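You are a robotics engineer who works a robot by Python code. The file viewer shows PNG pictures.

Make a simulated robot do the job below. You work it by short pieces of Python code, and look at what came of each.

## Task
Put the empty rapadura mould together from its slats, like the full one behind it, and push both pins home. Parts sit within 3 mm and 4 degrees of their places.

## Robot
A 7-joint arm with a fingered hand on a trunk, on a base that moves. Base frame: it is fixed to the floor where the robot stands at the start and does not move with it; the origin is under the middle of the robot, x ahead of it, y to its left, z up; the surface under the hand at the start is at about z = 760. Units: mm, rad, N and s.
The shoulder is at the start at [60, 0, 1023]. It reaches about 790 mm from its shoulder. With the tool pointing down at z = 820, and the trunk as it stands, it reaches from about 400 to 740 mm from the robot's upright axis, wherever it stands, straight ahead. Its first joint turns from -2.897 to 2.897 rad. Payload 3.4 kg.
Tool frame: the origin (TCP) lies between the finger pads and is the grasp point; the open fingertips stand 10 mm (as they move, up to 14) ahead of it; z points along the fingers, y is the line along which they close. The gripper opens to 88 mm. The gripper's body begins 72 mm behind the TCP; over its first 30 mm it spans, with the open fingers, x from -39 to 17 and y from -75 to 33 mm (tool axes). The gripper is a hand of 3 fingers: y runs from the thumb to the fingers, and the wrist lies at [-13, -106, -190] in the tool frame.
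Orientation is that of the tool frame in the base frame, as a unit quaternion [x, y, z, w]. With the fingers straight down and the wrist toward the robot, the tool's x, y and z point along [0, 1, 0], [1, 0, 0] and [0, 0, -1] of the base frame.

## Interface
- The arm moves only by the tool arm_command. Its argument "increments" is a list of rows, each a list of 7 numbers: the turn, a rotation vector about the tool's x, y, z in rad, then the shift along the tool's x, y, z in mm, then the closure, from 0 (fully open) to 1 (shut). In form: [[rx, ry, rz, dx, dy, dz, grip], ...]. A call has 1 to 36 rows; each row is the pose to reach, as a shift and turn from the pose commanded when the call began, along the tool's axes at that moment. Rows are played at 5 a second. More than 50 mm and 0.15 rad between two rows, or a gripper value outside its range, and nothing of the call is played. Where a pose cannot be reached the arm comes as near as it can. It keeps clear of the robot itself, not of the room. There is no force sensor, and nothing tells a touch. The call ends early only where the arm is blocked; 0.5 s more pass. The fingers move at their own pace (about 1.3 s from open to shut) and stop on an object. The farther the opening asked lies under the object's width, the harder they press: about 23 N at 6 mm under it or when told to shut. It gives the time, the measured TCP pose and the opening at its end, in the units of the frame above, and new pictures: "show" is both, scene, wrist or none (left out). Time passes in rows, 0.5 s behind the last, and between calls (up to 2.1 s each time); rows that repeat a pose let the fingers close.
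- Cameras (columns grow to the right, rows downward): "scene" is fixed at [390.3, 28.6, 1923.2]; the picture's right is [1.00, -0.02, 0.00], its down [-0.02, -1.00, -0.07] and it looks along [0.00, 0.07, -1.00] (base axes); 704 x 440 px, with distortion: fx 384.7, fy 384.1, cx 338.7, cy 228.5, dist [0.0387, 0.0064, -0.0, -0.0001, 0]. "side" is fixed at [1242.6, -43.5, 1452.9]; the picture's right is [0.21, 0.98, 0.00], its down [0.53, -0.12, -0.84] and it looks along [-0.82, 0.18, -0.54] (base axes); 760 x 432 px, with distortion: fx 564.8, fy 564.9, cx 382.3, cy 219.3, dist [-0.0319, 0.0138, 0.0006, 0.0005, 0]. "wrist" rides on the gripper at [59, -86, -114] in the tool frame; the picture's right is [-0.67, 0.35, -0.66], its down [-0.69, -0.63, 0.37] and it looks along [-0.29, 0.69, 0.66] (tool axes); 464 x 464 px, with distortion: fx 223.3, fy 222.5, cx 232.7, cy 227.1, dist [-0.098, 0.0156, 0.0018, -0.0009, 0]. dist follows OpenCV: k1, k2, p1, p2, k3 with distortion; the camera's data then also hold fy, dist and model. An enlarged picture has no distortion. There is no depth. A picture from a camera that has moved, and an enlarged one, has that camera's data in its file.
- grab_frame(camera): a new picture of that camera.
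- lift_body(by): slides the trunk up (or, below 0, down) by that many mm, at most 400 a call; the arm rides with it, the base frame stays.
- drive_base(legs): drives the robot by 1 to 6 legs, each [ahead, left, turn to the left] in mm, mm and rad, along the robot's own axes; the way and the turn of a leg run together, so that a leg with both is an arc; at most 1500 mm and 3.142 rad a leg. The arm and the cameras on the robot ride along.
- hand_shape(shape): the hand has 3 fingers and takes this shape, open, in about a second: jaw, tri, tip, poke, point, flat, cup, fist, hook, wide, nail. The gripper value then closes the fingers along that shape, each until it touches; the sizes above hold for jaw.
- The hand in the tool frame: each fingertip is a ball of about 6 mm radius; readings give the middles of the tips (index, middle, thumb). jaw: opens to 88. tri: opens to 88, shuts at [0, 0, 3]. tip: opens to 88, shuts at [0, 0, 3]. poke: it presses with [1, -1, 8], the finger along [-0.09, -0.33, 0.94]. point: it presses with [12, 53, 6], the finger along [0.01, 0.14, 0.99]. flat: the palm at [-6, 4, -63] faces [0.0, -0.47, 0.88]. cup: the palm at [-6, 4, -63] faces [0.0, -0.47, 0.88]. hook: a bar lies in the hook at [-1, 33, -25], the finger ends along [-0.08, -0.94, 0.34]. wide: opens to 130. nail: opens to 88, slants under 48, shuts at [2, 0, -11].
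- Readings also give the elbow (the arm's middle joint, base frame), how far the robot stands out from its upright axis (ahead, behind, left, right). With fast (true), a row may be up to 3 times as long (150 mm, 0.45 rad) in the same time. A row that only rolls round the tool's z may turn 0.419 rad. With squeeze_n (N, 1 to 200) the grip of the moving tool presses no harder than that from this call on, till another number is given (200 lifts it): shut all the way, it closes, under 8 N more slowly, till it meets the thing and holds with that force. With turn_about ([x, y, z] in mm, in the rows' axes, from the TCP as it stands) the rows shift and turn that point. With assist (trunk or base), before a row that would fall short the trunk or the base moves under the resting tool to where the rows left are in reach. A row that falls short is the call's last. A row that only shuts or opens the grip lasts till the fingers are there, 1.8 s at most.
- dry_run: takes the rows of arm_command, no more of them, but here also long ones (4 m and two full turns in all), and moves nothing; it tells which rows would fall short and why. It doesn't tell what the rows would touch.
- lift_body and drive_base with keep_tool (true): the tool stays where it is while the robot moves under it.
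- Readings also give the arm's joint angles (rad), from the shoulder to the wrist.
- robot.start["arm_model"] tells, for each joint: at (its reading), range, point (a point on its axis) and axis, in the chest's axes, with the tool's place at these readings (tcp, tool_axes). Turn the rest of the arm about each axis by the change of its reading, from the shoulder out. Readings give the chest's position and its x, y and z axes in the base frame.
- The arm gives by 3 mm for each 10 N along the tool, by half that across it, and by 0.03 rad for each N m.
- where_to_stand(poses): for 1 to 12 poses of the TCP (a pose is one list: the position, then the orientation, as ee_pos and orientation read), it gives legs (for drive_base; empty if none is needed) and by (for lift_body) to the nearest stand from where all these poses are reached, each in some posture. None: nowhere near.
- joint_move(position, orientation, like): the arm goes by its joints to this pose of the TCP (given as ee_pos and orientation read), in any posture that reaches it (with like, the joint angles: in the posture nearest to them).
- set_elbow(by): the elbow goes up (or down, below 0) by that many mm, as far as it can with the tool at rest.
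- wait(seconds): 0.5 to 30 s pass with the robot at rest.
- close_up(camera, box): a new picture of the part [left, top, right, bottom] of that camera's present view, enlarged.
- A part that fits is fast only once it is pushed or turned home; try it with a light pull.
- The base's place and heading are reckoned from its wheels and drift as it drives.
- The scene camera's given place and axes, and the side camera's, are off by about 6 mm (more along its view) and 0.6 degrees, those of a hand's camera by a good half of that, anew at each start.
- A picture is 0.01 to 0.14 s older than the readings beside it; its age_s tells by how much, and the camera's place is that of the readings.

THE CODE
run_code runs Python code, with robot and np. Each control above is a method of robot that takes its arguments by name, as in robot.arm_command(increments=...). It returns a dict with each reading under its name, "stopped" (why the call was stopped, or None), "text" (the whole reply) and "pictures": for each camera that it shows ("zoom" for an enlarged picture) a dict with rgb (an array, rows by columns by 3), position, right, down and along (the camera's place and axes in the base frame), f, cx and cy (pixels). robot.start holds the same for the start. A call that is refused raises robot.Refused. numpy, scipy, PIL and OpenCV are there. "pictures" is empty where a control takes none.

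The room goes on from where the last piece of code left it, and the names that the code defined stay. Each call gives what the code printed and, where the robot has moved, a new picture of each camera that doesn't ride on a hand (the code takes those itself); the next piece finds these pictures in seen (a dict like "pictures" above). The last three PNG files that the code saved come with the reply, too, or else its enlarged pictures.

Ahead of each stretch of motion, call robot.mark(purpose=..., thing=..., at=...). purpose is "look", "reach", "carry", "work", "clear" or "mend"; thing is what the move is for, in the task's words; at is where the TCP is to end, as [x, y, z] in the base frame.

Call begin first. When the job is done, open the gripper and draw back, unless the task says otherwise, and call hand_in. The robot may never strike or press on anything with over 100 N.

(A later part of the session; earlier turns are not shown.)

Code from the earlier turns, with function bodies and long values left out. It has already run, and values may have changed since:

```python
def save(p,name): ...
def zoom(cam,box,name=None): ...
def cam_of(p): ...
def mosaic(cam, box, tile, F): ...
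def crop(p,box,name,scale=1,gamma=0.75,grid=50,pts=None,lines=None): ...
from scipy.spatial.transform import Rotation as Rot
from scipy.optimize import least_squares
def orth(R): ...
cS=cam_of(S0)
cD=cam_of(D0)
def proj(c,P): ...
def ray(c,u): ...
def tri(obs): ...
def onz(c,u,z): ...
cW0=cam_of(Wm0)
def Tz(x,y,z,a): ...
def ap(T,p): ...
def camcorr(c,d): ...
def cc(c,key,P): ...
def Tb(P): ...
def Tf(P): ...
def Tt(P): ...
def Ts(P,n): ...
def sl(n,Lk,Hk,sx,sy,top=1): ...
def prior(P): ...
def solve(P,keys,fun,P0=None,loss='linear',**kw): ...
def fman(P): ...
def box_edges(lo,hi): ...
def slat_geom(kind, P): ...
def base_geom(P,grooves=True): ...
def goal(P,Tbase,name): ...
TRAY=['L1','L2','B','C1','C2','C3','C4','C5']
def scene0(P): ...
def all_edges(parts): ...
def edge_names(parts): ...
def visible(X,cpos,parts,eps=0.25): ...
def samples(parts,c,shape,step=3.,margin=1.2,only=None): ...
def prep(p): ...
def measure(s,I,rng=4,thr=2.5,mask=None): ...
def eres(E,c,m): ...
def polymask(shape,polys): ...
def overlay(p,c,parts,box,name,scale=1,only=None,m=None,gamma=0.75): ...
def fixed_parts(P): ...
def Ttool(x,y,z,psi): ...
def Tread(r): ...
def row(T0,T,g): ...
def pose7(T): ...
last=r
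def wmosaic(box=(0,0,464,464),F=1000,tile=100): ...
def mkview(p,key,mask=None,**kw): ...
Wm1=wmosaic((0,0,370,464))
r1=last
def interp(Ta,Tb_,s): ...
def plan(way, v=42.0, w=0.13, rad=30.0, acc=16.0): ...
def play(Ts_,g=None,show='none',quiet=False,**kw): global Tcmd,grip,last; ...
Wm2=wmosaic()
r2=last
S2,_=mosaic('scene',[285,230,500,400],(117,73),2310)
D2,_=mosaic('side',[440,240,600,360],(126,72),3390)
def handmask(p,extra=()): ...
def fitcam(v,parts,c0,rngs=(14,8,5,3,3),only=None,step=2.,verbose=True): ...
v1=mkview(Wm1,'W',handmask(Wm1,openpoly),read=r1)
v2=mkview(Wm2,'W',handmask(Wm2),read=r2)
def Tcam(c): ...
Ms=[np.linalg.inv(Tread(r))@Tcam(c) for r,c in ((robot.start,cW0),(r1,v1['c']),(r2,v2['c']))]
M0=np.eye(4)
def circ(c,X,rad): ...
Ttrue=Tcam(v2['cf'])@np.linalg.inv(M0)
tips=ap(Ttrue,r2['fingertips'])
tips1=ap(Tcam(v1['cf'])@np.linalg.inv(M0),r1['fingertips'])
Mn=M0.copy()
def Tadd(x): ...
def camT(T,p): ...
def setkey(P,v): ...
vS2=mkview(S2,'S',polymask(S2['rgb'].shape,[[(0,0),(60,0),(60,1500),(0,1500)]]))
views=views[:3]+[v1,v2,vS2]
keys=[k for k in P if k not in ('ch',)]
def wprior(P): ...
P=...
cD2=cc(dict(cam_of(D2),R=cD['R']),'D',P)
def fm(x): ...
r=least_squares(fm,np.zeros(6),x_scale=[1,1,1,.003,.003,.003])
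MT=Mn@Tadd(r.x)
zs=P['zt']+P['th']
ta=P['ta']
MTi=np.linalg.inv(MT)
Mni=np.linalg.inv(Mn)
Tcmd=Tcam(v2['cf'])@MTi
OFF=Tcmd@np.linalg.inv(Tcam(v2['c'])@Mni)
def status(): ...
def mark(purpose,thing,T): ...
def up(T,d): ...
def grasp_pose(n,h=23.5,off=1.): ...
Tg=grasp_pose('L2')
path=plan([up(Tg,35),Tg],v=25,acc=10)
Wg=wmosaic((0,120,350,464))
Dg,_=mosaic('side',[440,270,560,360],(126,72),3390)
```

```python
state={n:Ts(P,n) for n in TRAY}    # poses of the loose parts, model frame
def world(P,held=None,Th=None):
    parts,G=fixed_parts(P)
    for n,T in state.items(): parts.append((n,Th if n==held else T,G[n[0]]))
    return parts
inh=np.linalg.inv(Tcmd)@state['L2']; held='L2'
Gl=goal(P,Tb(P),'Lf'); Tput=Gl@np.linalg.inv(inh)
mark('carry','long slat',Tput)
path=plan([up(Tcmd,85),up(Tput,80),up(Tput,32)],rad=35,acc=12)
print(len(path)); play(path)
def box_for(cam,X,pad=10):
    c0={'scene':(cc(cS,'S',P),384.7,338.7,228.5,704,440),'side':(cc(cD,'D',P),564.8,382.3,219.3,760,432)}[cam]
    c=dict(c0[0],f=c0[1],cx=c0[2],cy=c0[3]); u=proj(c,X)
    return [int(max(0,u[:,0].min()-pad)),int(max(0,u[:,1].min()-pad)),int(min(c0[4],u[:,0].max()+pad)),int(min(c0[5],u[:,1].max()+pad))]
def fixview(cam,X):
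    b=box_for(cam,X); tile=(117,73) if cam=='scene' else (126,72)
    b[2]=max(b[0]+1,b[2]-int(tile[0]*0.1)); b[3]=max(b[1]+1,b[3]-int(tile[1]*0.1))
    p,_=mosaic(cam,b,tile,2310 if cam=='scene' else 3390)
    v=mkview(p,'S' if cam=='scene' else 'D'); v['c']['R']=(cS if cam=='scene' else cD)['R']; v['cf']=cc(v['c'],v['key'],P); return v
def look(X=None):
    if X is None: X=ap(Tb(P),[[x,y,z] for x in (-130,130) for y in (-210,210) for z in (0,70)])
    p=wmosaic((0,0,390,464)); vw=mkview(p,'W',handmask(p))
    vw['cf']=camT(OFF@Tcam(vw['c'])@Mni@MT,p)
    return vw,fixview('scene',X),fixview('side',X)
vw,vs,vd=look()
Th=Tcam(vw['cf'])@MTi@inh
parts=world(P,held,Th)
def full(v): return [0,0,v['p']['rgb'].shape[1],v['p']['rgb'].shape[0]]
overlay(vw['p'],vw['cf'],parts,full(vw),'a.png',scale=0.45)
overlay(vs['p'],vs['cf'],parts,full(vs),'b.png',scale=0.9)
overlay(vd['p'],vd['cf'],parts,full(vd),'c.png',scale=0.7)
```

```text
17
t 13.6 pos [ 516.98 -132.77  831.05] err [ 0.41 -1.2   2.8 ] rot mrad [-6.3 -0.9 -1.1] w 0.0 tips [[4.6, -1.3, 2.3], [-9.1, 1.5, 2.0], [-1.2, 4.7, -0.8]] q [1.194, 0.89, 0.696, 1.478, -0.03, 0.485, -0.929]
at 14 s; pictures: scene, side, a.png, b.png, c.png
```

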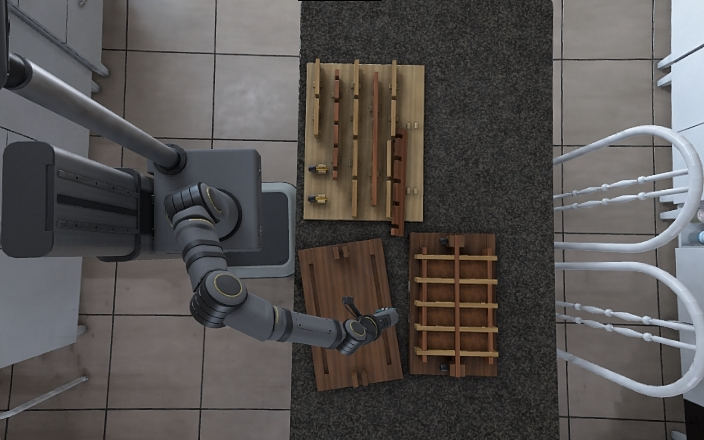

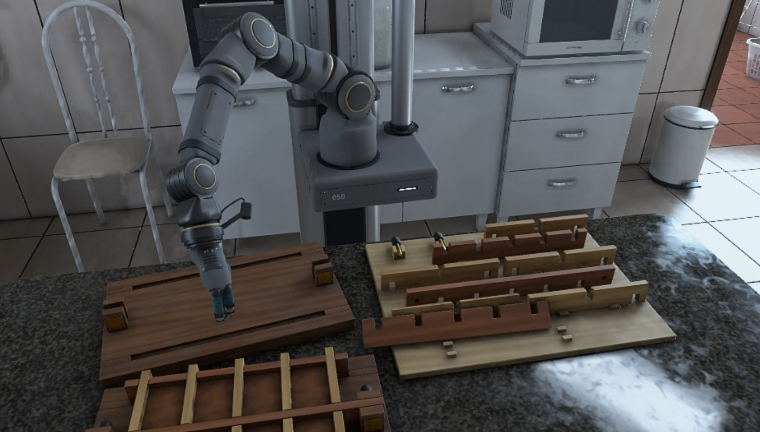

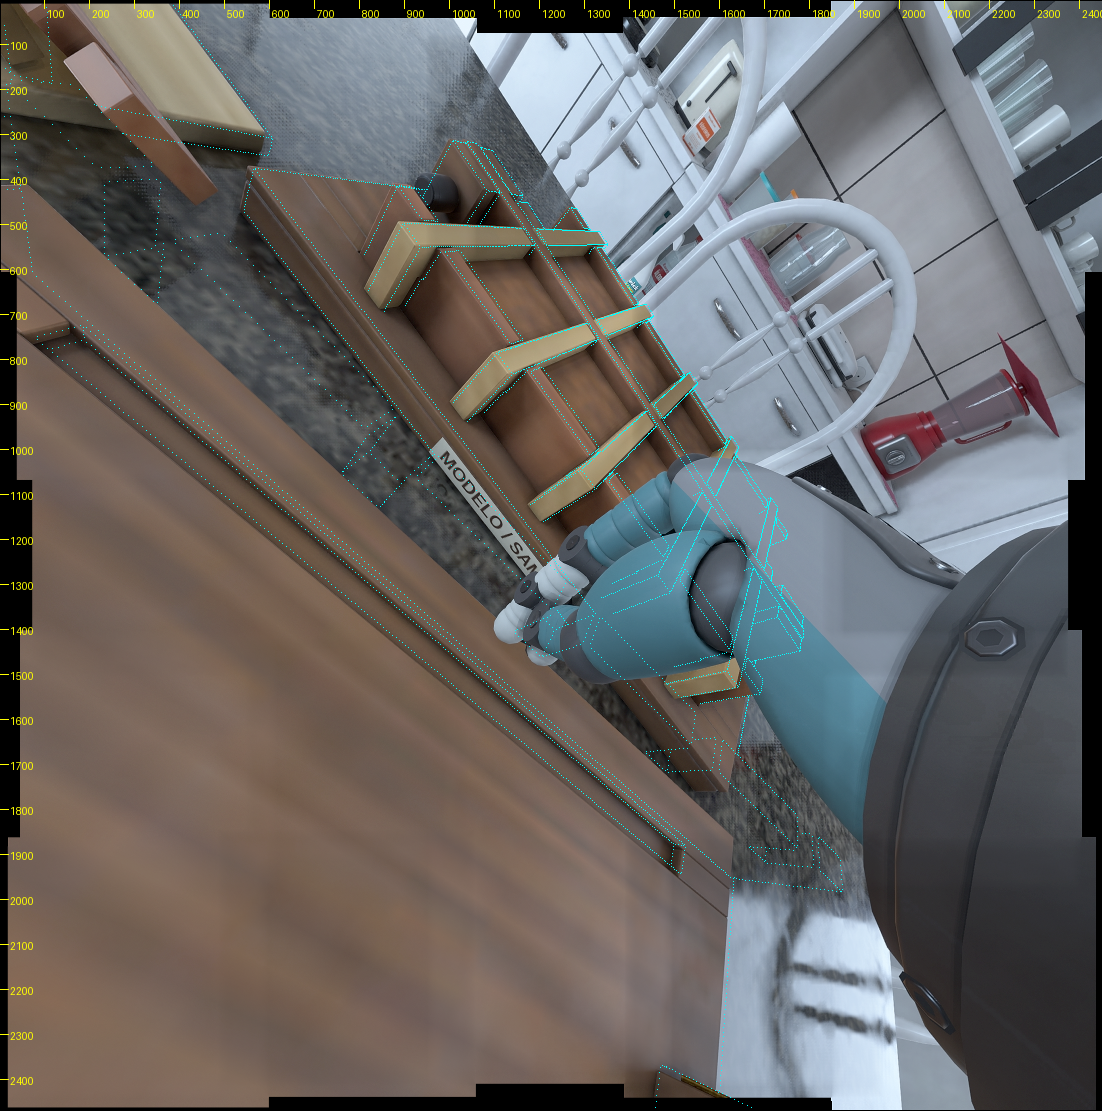

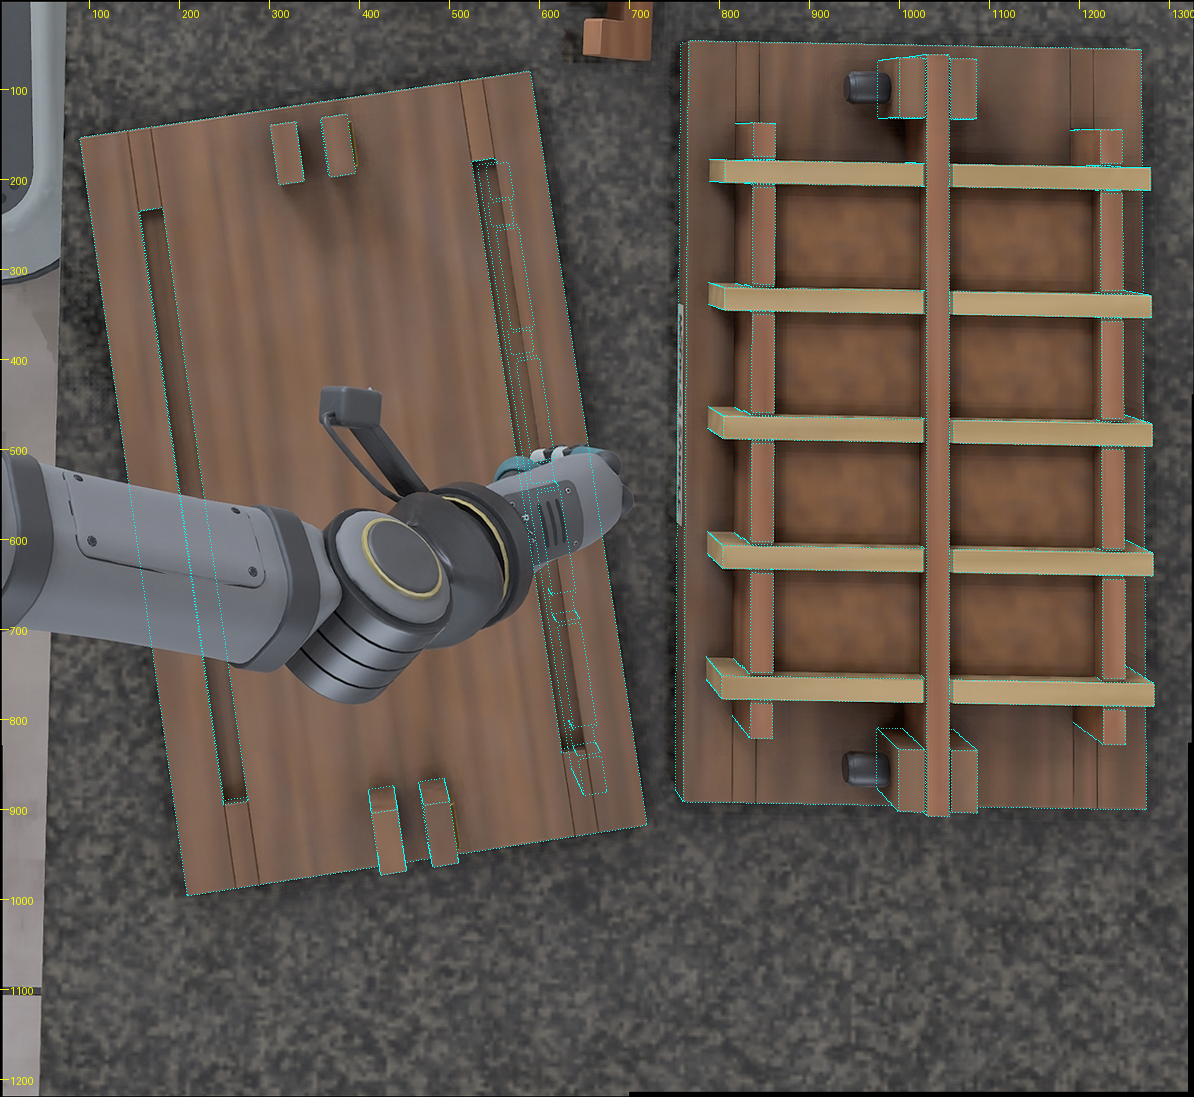

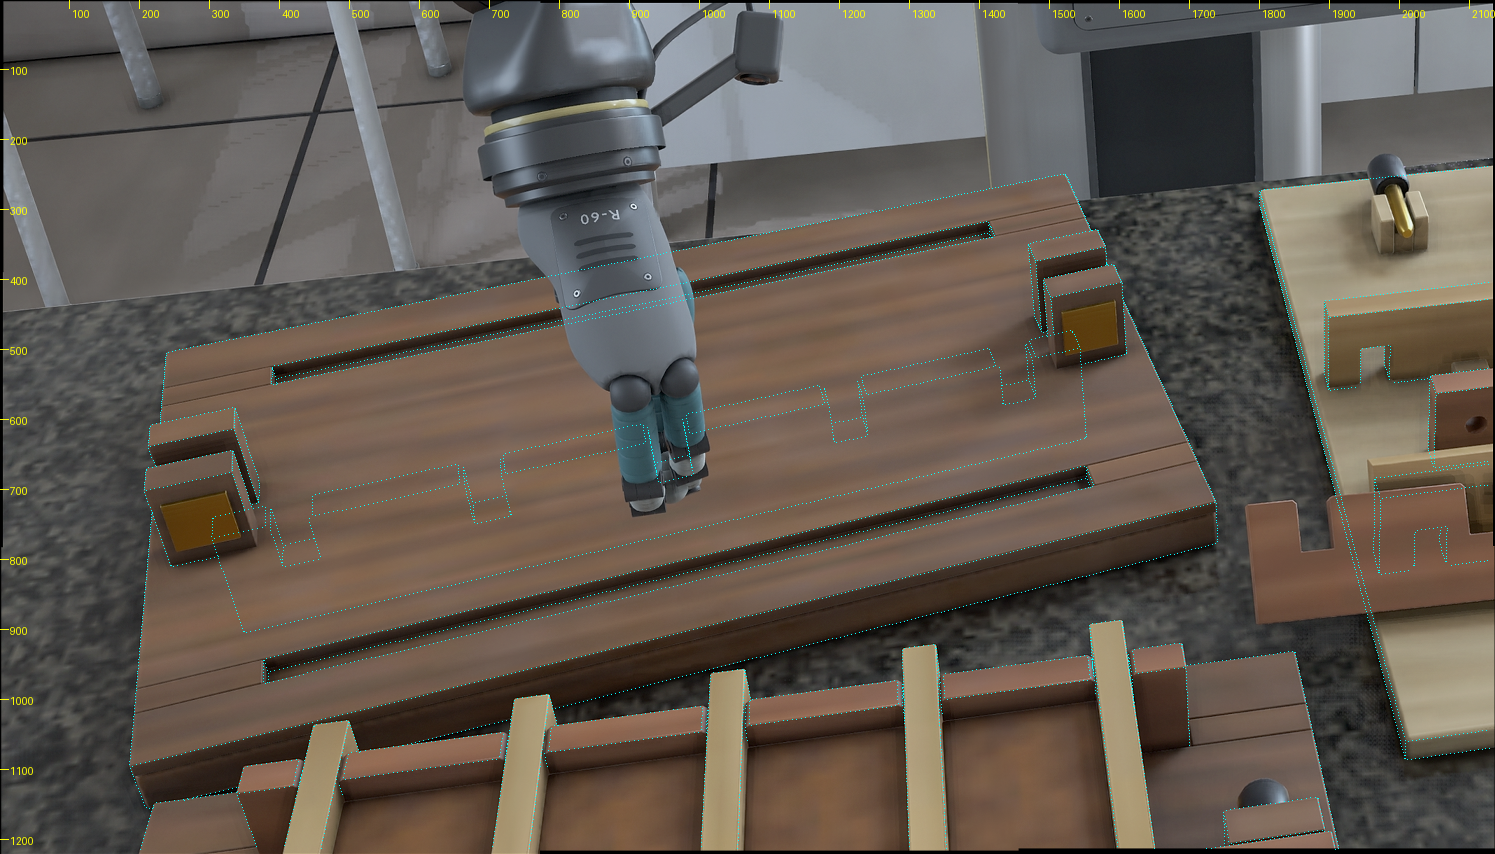

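```python
vg=mkview(Wg,'W',handmask(Wg)); 
parts=world(P)
c0=camT(OFF@Tcam(vg['c'])@Mni@MT,Wg)
vg['cf'],m=fitcam(vg,parts,c0,rngs=(14,8,5,3,3),only=['C4','C5','B','tray','full'])
Tg_true=Tcam(vg['cf'])@MTi; print('tool',Tg_true[:3,3],'goal',Tg[:3,3],Rot.from_matrix(Tg_true[:3,:3]@Tg[:3,:3].T).as_rotvec()*1000)
def fitpart(name,T0,vws,rngs=(12,7,4,3,3),step=1.5,verbose=True,prior_w=0.05,geom=None,dofs=None):
    T=T0; sc=np.array([1,1,1,.01,.01,.01])
    for rng in rngs:
        parts=[p for p in world(P) if p[0]!=name]
        g=geom if geom is not None else slat_geom(name[0],P)
        parts=[(name,T,g)]+parts
        ms=[]
        for v in vws:
            try: ms.append(measure(samples(parts,v['cf'],v['p']['rgb'].shape,step=step,only=[name]),v['I'],rng=rng,mask=v['mask']))
            except Exception as e: ms.append(None)
        def f(x):
            E=ap(T@Tadd(x*sc),g[0])
            return np.concatenate([eres(E,v['cf'],m)/max(1,rng/4) for v,m in zip(vws,ms) if m is not None]+[x*prior_w])
        r=least_squares(f,np.zeros(6),loss='cauchy'); T=T@Tadd(r.x*sc)
    if verbose:
        E=ap(T,g[0]); print(name,'fit',[(len(m['u']),np.median(np.abs(eres(E,v['cf'],m))).round(2)) for v,m in zip(vws,ms) if m is not None and len(m['u'])])
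    return T
def rel(A,B):
    D=np.linalg.inv(A)@B; return np.r_[D[:3,3],Rot.from_matrix(D[:3,:3]).as_rotvec()*1000]
vdg=mkview(Dg,'D'); vdg['c']['R']=cD['R']; vdg['cf']=cc(vdg['c'],'D',P)
TL=fitpart('L2',Ts(P,'L2'),[vg,vdg]); print('slat moved',rel(Ts(P,'L2'),TL))
tp=[[5.8,9.2,2.7],[-9.5,9.0,2.5],[-0.4,-10.6,1.9]]
print('tips in slat frame',ap(np.linalg.inv(TL)@Tg_true,tp))
crop(Wg,[980,560,1400,960],'a.png',scale=2.5,lines=sum([circ(vg['cf'],X,6.2) for X in ap(Tg_true,tp)],[]))
X=np.array([[x,y,z] for x in (520,660) for y in (60,620) for z in (760,820)])
vs=fixview('scene',X); vd=fixview('side',X)
parts=[p for p in world(P) if p[0]!='L2']
overlay(vs['p'],vs['cf'],parts,full(vs),'b.png',scale=0.9)
overlay(vd['p'],vd['cf'],parts,full(vd),'c.png',scale=0.62)
```

```text
n 608 med 0.5 dpos(cam) [-0.74  0.49  0.07] dpos(world) [-0.51  0.16 -0.71]
tool [625.3  316.05 789.63] goal [625.85 316.74 790.26] [1.18 1.96 3.74]
L2 fit [(484, np.float64(0.38)), (569, np.float64(0.6))]
slat moved [-0.02 -0.42  0.05 -0.08 -8.9  -2.39]
tips in slat frame [[  8.84   6.56  20.03]
 [  8.73  -8.74  20.21]
 [-10.91   0.24  21.04]]
at 14 s; pictures: a.png, b.png, c.png
```

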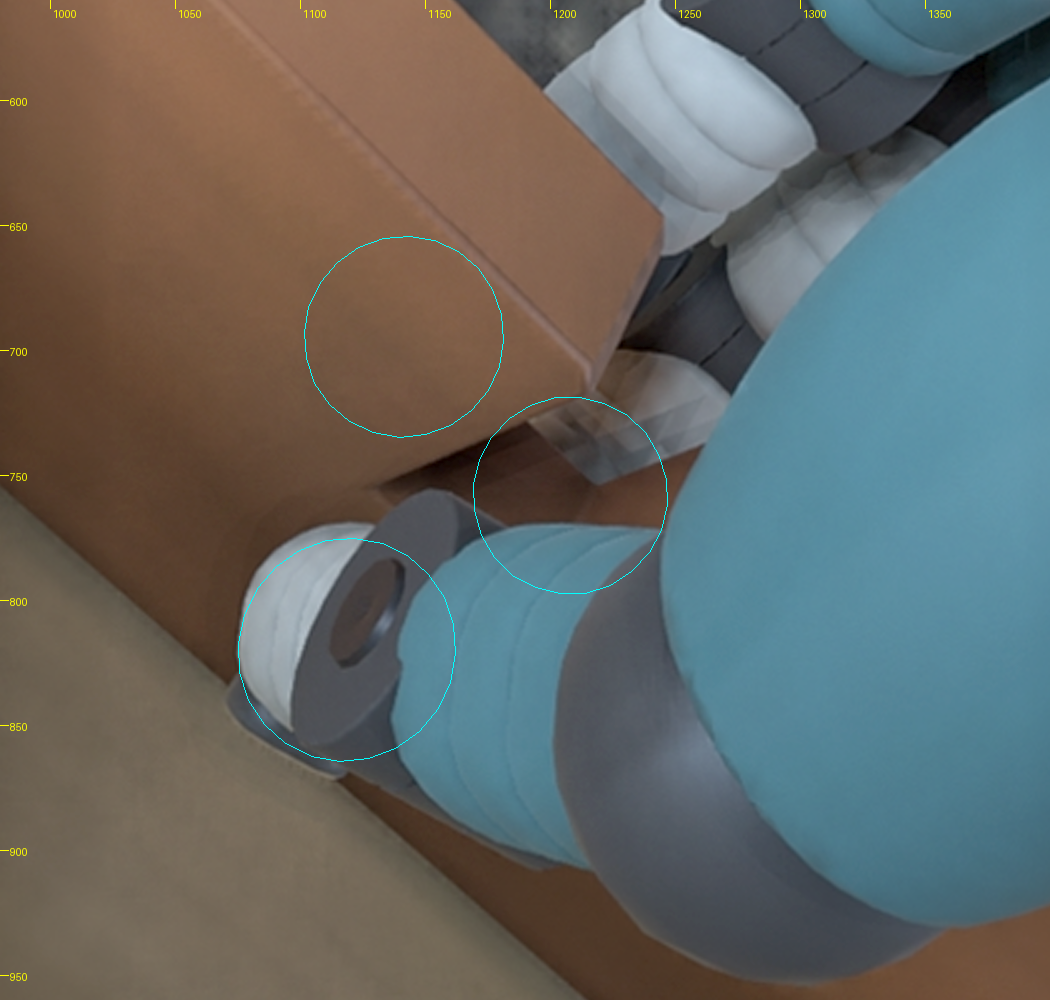

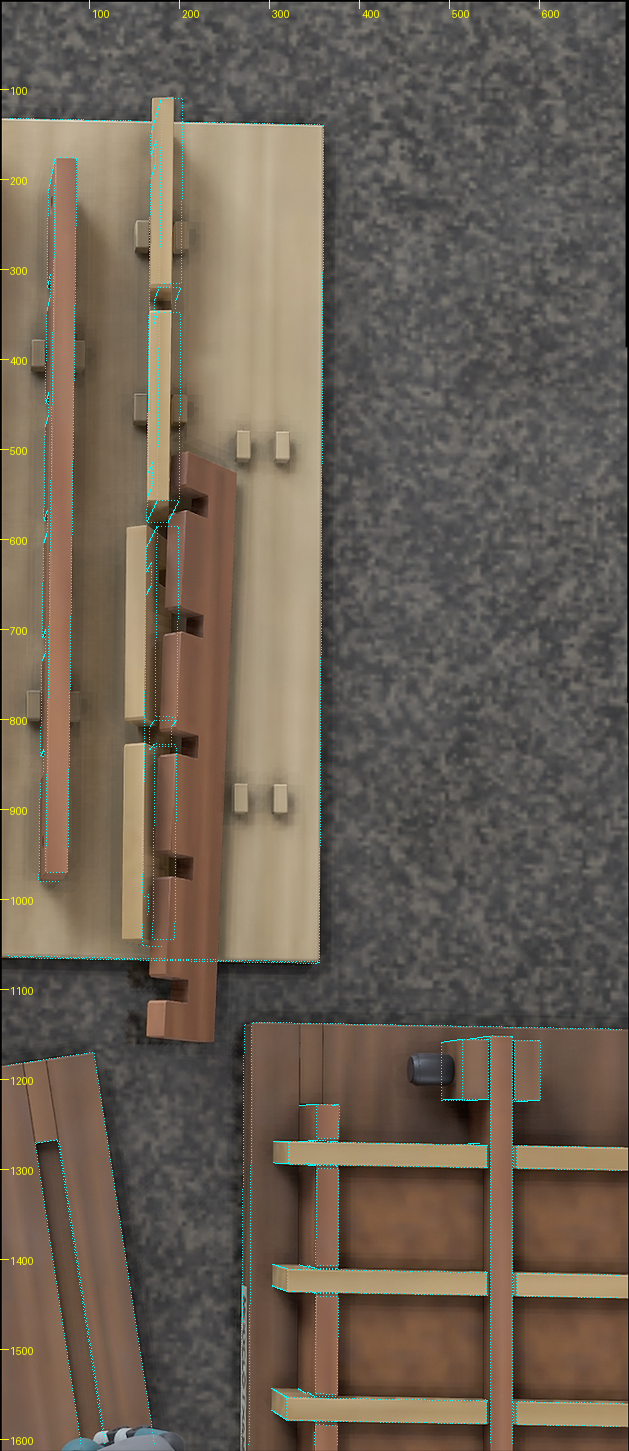

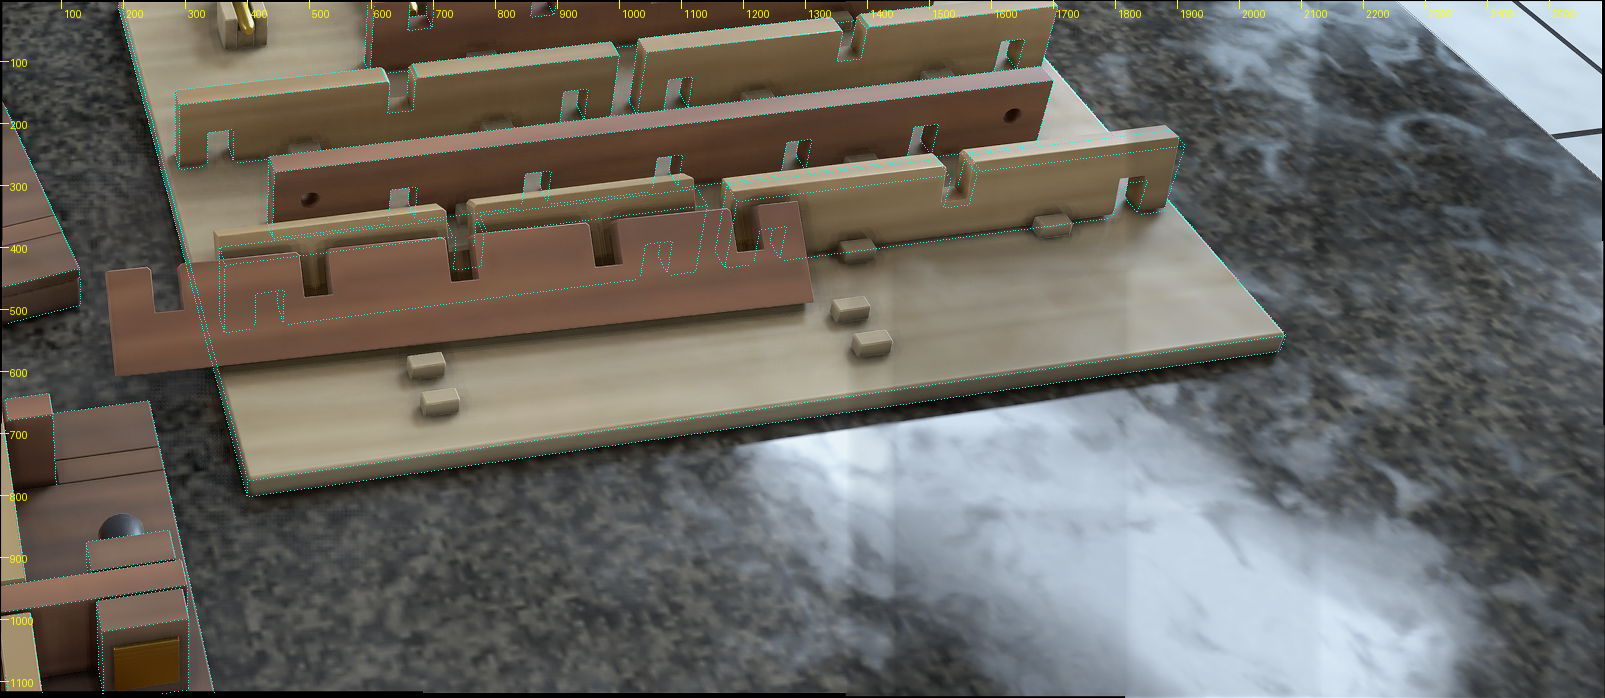

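```python
crop(Dg,[330,220,580,490],'a.png',scale=4,lines=sum([circ(vdg['cf'],X,6.2) for X in ap(Tg_true,tp)],[]))
def fitpts(T0,obs):
    f=lambda x:np.concatenate([proj(v['cf'],ap(T0@Tadd(x),X))-u for v,X,u in obs])
    r=least_squares(f,np.zeros(6),x_scale=[1,1,1,.01,.01,.01]); print('res',r.fun.round(1)); return T0@Tadd(r.x)
L,H=P['LL']/2,P['LH']
TL=fitpts(Tz(595,228,zs,ta)@Tadd([0,0,0,0,-.6,0]),[(vd,[6,-L,H],np.array([106,271])/.62),(vd,[6,-L,0],np.array([116,376])/.62),(vd,[6,L,0],np.array([813,302])/.62),(vd,[6,L,H],np.array([797,203])/.62),
 (vs,[6,-L,0],np.array([214,1042])/.9),(vs,[6,L,0],np.array([237,472])/.9),(vs,[6,-L,H],np.array([164,1037])/.9)])
state['L2']=TL
state['C4']=Ts(P,'C4')@Tadd([0,0,1.5,0,-.33,0]); state['C5']=Ts(P,'C5')@Tadd([0,0,.5,0,-.1,0])
for n in ('L2','C4','C5','L2'):
    state[n]=fitpart(n,state[n],[vs,vd],rngs=(7,4,3,3)); print(n,rel(Ts(P,n),state[n]),state[n][:3,3])
parts=world(P)
overlay(vs['p'],vs['cf'],parts,[80,450,400,1200],'b.png',scale=1.6)
overlay(vd['p'],vd['cf'],parts,[120,250,1500,700],'c.png',scale=1.1)
print(ap(state['L2'],[[sx*6,sy*L,z] for sy in (-1,1) for z in (0,H) for sx in (-1,1)])-[0,0,zs])
print(ap(state['C4'],[[sx*6,sy*113,z] for sy in (-1,1) for z in (0,41) for sx in (-1,1)])-[0,0,zs])
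for u in [(243,447),(282,447),(241,798),(280,798)]: print(onz(vs['cf'],np.array(u)/.9,zs+8))
```

```text
res [ 0.2 -2.8  0.3  3.   0.3  3.4 -0.4 -4.   0.1 -0.1  0.1  2.  -0.5 -1.2]
L2 fit [(704, np.float64(0.28)), (512, np.float64(0.73))]
L2 [ -24.12  -76.29    3.67  -12.5  -766.16  -29.65] [598.57 240.51 770.43]
C4 fit [(390, np.float64(0.26)), (342, np.float64(0.19))]
C4 [   2.34    0.32    3.38    0.61 -487.84    0.46] [567.08 248.11 770.14]
C5 fit [(645, np.float64(0.17)), (470, np.float64(0.43))]
C5 [   0.15    0.07    0.61   -0.27 -136.26   -2.32] [574.78 488.68 767.38]
L2 fit [(721, np.float64(0.3)), (474, np.float64(0.4))]
L2 [ -24.28  -76.46    4.54  -13.48 -765.47  -29.24] [598.4  240.34 771.31]
[[582.46  80.69   0.63]
 [591.09  80.07   8.95]
 [549.85  83.11  34.65]
 [558.48  82.5   42.97]
 [605.71 400.62   0.14]
 [614.34 400.     8.45]
 [573.1  403.04  34.16]
 [581.73 402.42  42.47]]
[[557.17 135.42   0.51]
 [567.76 134.98   6.14]
 [537.97 136.18  36.73]
 [548.56 135.75  42.35]
 [566.39 361.23   0.62]
 [576.98 360.79   6.24]
 [547.19 362.    36.84]
 [557.78 361.56  42.46]]
[618.69 415.05 774.76]
[640.7  414.61 774.76]
[610.88 215.65 774.76]
[632.66 215.19 774.76]
at 14 s; pictures: a.png, b.png, c.png
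```

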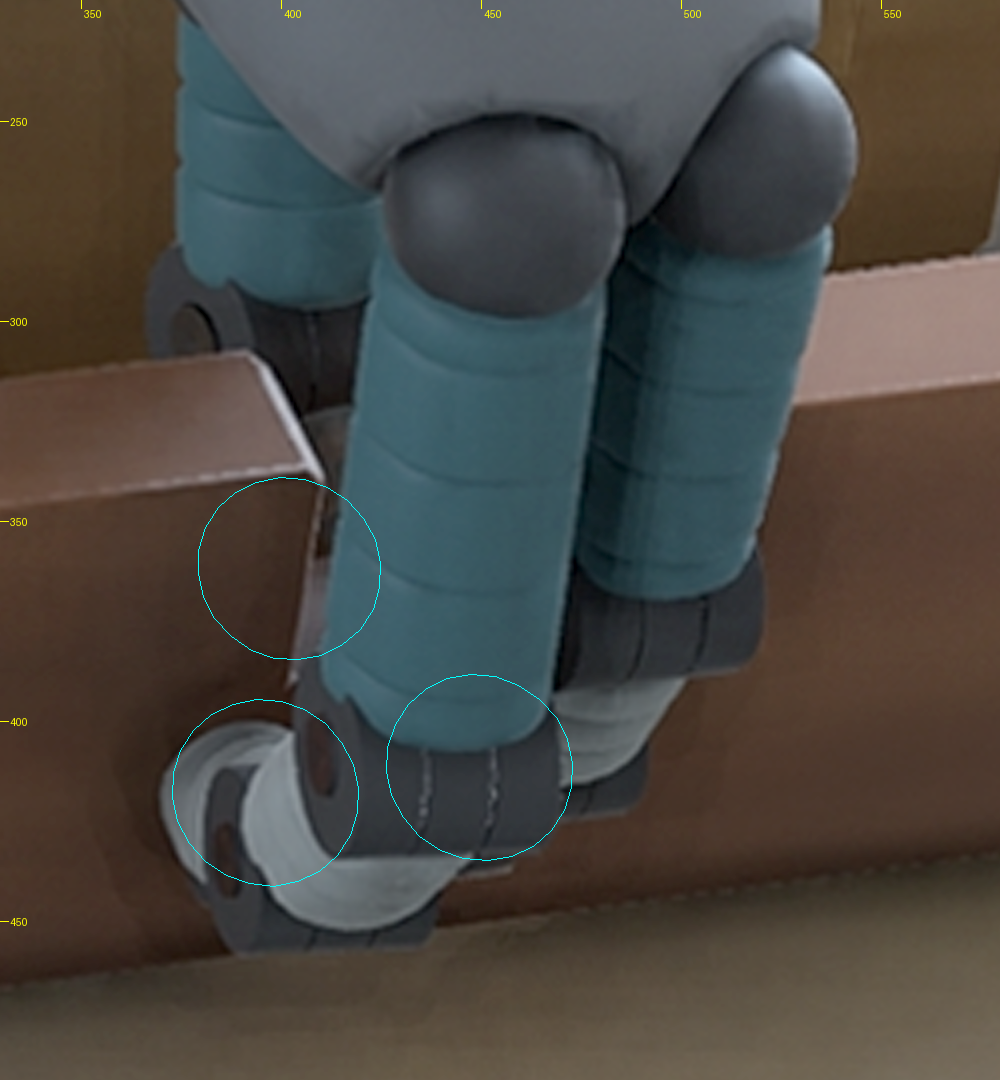

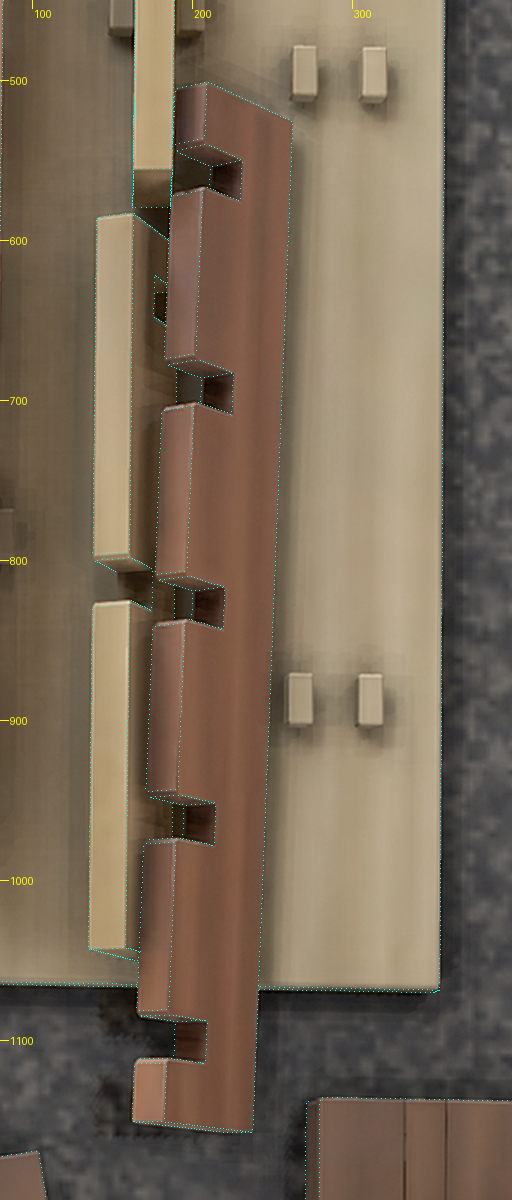

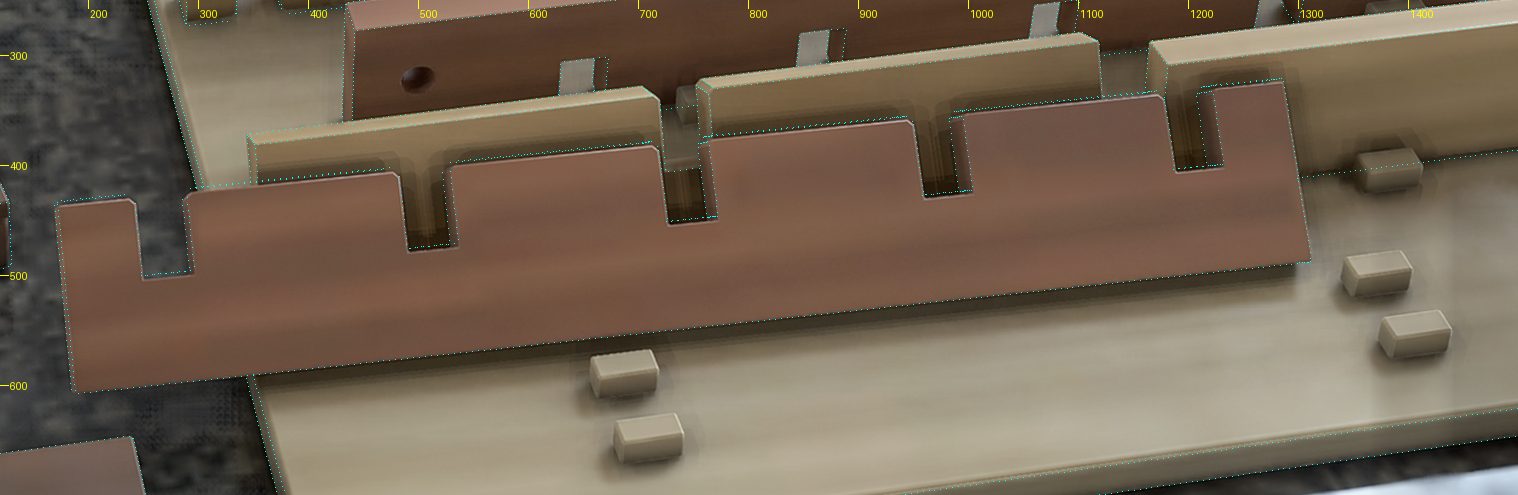

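```python
cT=camT(MT,Wm2)
def onx(c,u,x):
    d=ray(c,u); return c['pos']+d*(x-c['pos'][0])/d[0]
print('thumb IP',onx(cT,(1089,1558),8.5),'index DIP',onx(cT,(1228,1196),13.5))
Tt2=Tcam(v2['cf'])@MTi; cDt=dict(cD2,pos=ap(np.linalg.inv(Tt2),cD2['pos']),R=cD2['R']@Tt2[:3,:3])
print('thumb IP side',onx(cDt,(408,280),-8.5),'mid DIP',onx(cDt,(469,482),-17.5),'mid PIP',onx(cDt,(491,434),-22))
TL=state['L2']
piv=ap(TL,[-6,-150,0]); ax=TL[:3,1].copy(); ax[2]=0; ax/=np.linalg.norm(ax); nx=np.cross(ax,[0,0,1.]); ez=np.array([0,0,1.])
th0=np.arccos(TL[2,2]); psiL=np.arctan2(nx[1],nx[0]); print(piv,ax,nx,th0,psiL)
def thumb_at(th,s,gap=0.):
    h=-np.sin(th)*nx+np.cos(th)*ez; n=-np.cos(th)*nx-np.sin(th)*ez
    return piv+h*s+n*(6.3+gap)
def pose_thumb(X,g,tilt):
    T=Ttool(0,0,0,psiL)@Tadd([0,0,0,tilt,0,0]); T[:3,3]=X-T[:3,:3]@np.array([-0.3,-49.4+42*g,2.7]); return T
print(pose_thumb(thumb_at(th0,42),.6,-.25), pose_thumb(thumb_at(0,37),.8,0))
```

```text
thumb IP [  8.5  -35.78 -18.21] index DIP [ 13.5   27.36 -12.36]
thumb IP side [ -8.5  -29.96 -16.7 ] mid DIP [-17.5   40.19  -9.17] mid PIP [-22.    55.81 -39.85]
[583.21  91.05 767.38] [0.07 1.   0.  ] [ 1.   -0.07  0.  ] 0.7655617199751967 -0.07255605398407503
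[[  0.07   0.97   0.25 572.39]
 [  1.    -0.07  -0.02  92.13]
 [  0.     0.25  -0.97 801.9 ]
 [  0.     0.     0.     1.  ]] [[  0.07   1.     0.   592.71]
 [  1.    -0.07   0.    90.66]
 [  0.     0.    -1.   807.08]
 [  0.     0.     0.     1.  ]]
at 14 s; pictures: none, as the robot has not moved
```

```python
held=None
def tl(th): return -max(0,th-0.33)
A0=pose_thumb(thumb_at(th0,72,4),.72,tl(th0)); A1=pose_thumb(thumb_at(th0,39,3),.72,tl(th0))
arc=[(pose_thumb(thumb_at(th,39-3*(1-th/th0),0),g,tl(th)),g) for th,g in zip(np.linspace(th0,0.0,10),np.linspace(.72,.8,10))]
p1=plan([up(Tcmd,35),up(A0,28),A0,A1],v=36,rad=20,acc=9)
print(len(p1),robot.dry_run(increments=[row(Tcmd,T,.7) for T in p1+[a for a,g in arc]])['text'])
mark('mend','long slat',A1)
play(p1,g=np.r_[np.linspace(.9,.72,3),[.72]*(len(p1)-3)])
X=np.array([[x,y,z] for x in (520,640) for y in (60,260) for z in (760,840)])
vw,vs,vd=look(X)
parts=world(P)
vw['cf'],_=fitcam(vw,parts,vw['cf'],rngs=(14,8,5,3,3))
Tt_=Tcam(vw['cf'])@MTi; print('true-cmd',rel(Tcmd,Tt_)); print('tips in slat',ap(np.linalg.inv(TL)@Tt_,last['fingertips']))
overlay(vw['p'],vw['cf'],parts,[0,300,2000,2300],'a.png',scale=0.5)
overlay(vd['p'],vd['cf'],parts,full(vd),'c.png',scale=0.9)
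```

```text
12 every row is in reach
fingertips at the last pose, as now bent (base frame): [[594.0, 86.0, 809.0], [596.0, 72.0, 809.0], [600.0, 79.0, 811.0]]
t 16.7 pos [564.23  91.75 800.96] err [-1.55 -0.86  1.38] rot mrad [-4.5  3.   2.7] w 24.0 tips [[5.4, 17.0, 2.8], [-9.0, 18.1, 2.5], [-0.3, -19.2, 3.3]] q [0.965, 0.935, 0.845, 2.091, 0.115, -0.689, -0.798]
n 1436 med 0.65 dpos(cam) [0.83 0.86 1.75] dpos(world) [ 1.15 -1.72 -0.43]
true-cmd [-0.75  0.58 -0.31  3.76 -1.62 -7.59]
tips in slat [[  19.46 -144.98   27.25]
 [  20.69 -159.38   27.14]
 [ -14.87 -150.93   38.62]]
at 17 s; pictures: scene, side, a.png, c.png
```

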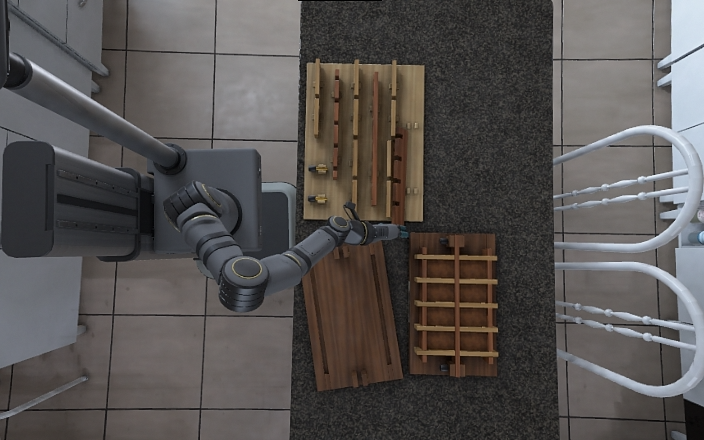

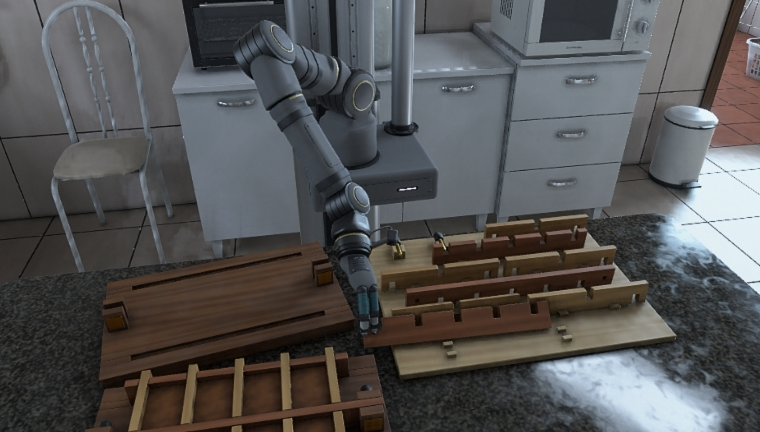

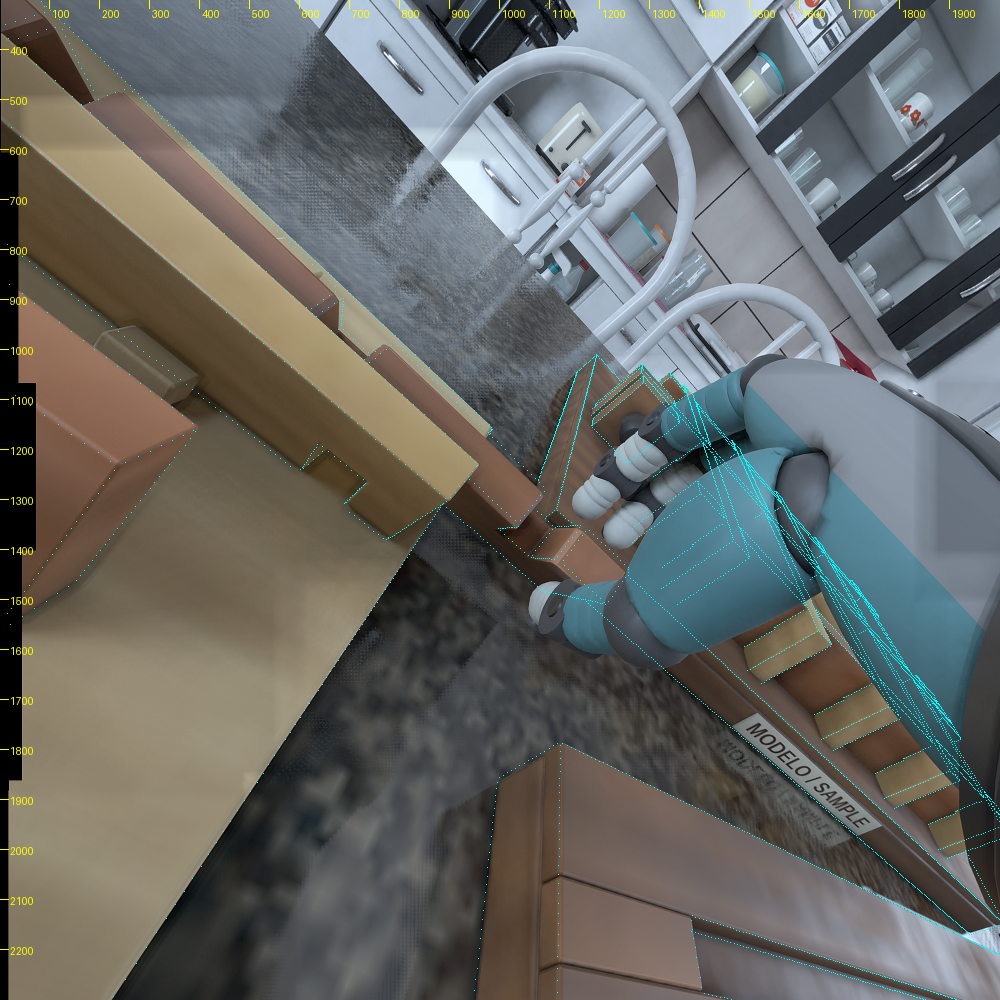

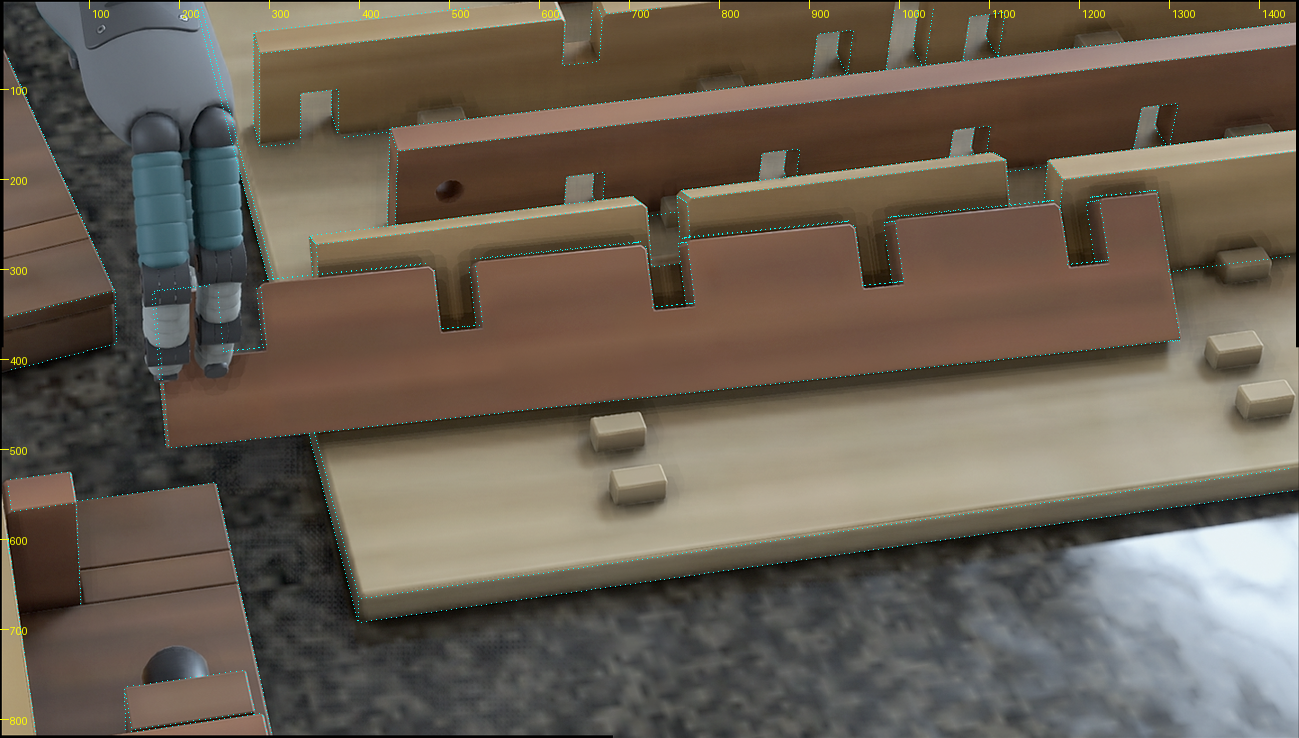

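```python
ths=[th0,th0-.06,th0-.14,th0-.23,th0-.32,th0-.41,th0-.48,th0-.54,th0-.60,th0-.66,0.04]
arc=[pose_thumb(thumb_at(th,39-3*(1-th/th0),0),.72,tl(th)) for th in ths]
mark('mend','long slat',arc[-1])
play(arc+[arc[-1]])
X=np.array([[x,y,z] for x in (520,640) for y in (60,620) for z in (760,840)])
vw,vs,vd=look(X)
state['L2']=Tz(*(piv+ax*150+nx*6)[:2],zs,psiL); state['C5']=Ts(P,'C5')
parts=world(P)
overlay(vs['p'],vs['cf'],parts,[0,50,450,1250],'b.png',scale=0.9)
overlay(vd['p'],vd['cf'],parts,[0,0,2100,850],'c.png',scale=0.7)
```

```text
t 19.5 pos [594.83  89.58 808.44] err [ 0.21 -0.94  2.48] rot mrad [-3.4  5.3  6.8] w 24.4 tips [[5.4, 17.0, 2.8], [-9.0, 18.1, 2.5], [-0.3, -19.2, 3.3]] q [-0.068, 0.721, -0.274, 1.667, 0.997, 0.216, -0.937]
at 19 s; pictures: scene, side, b.png, c.png
```

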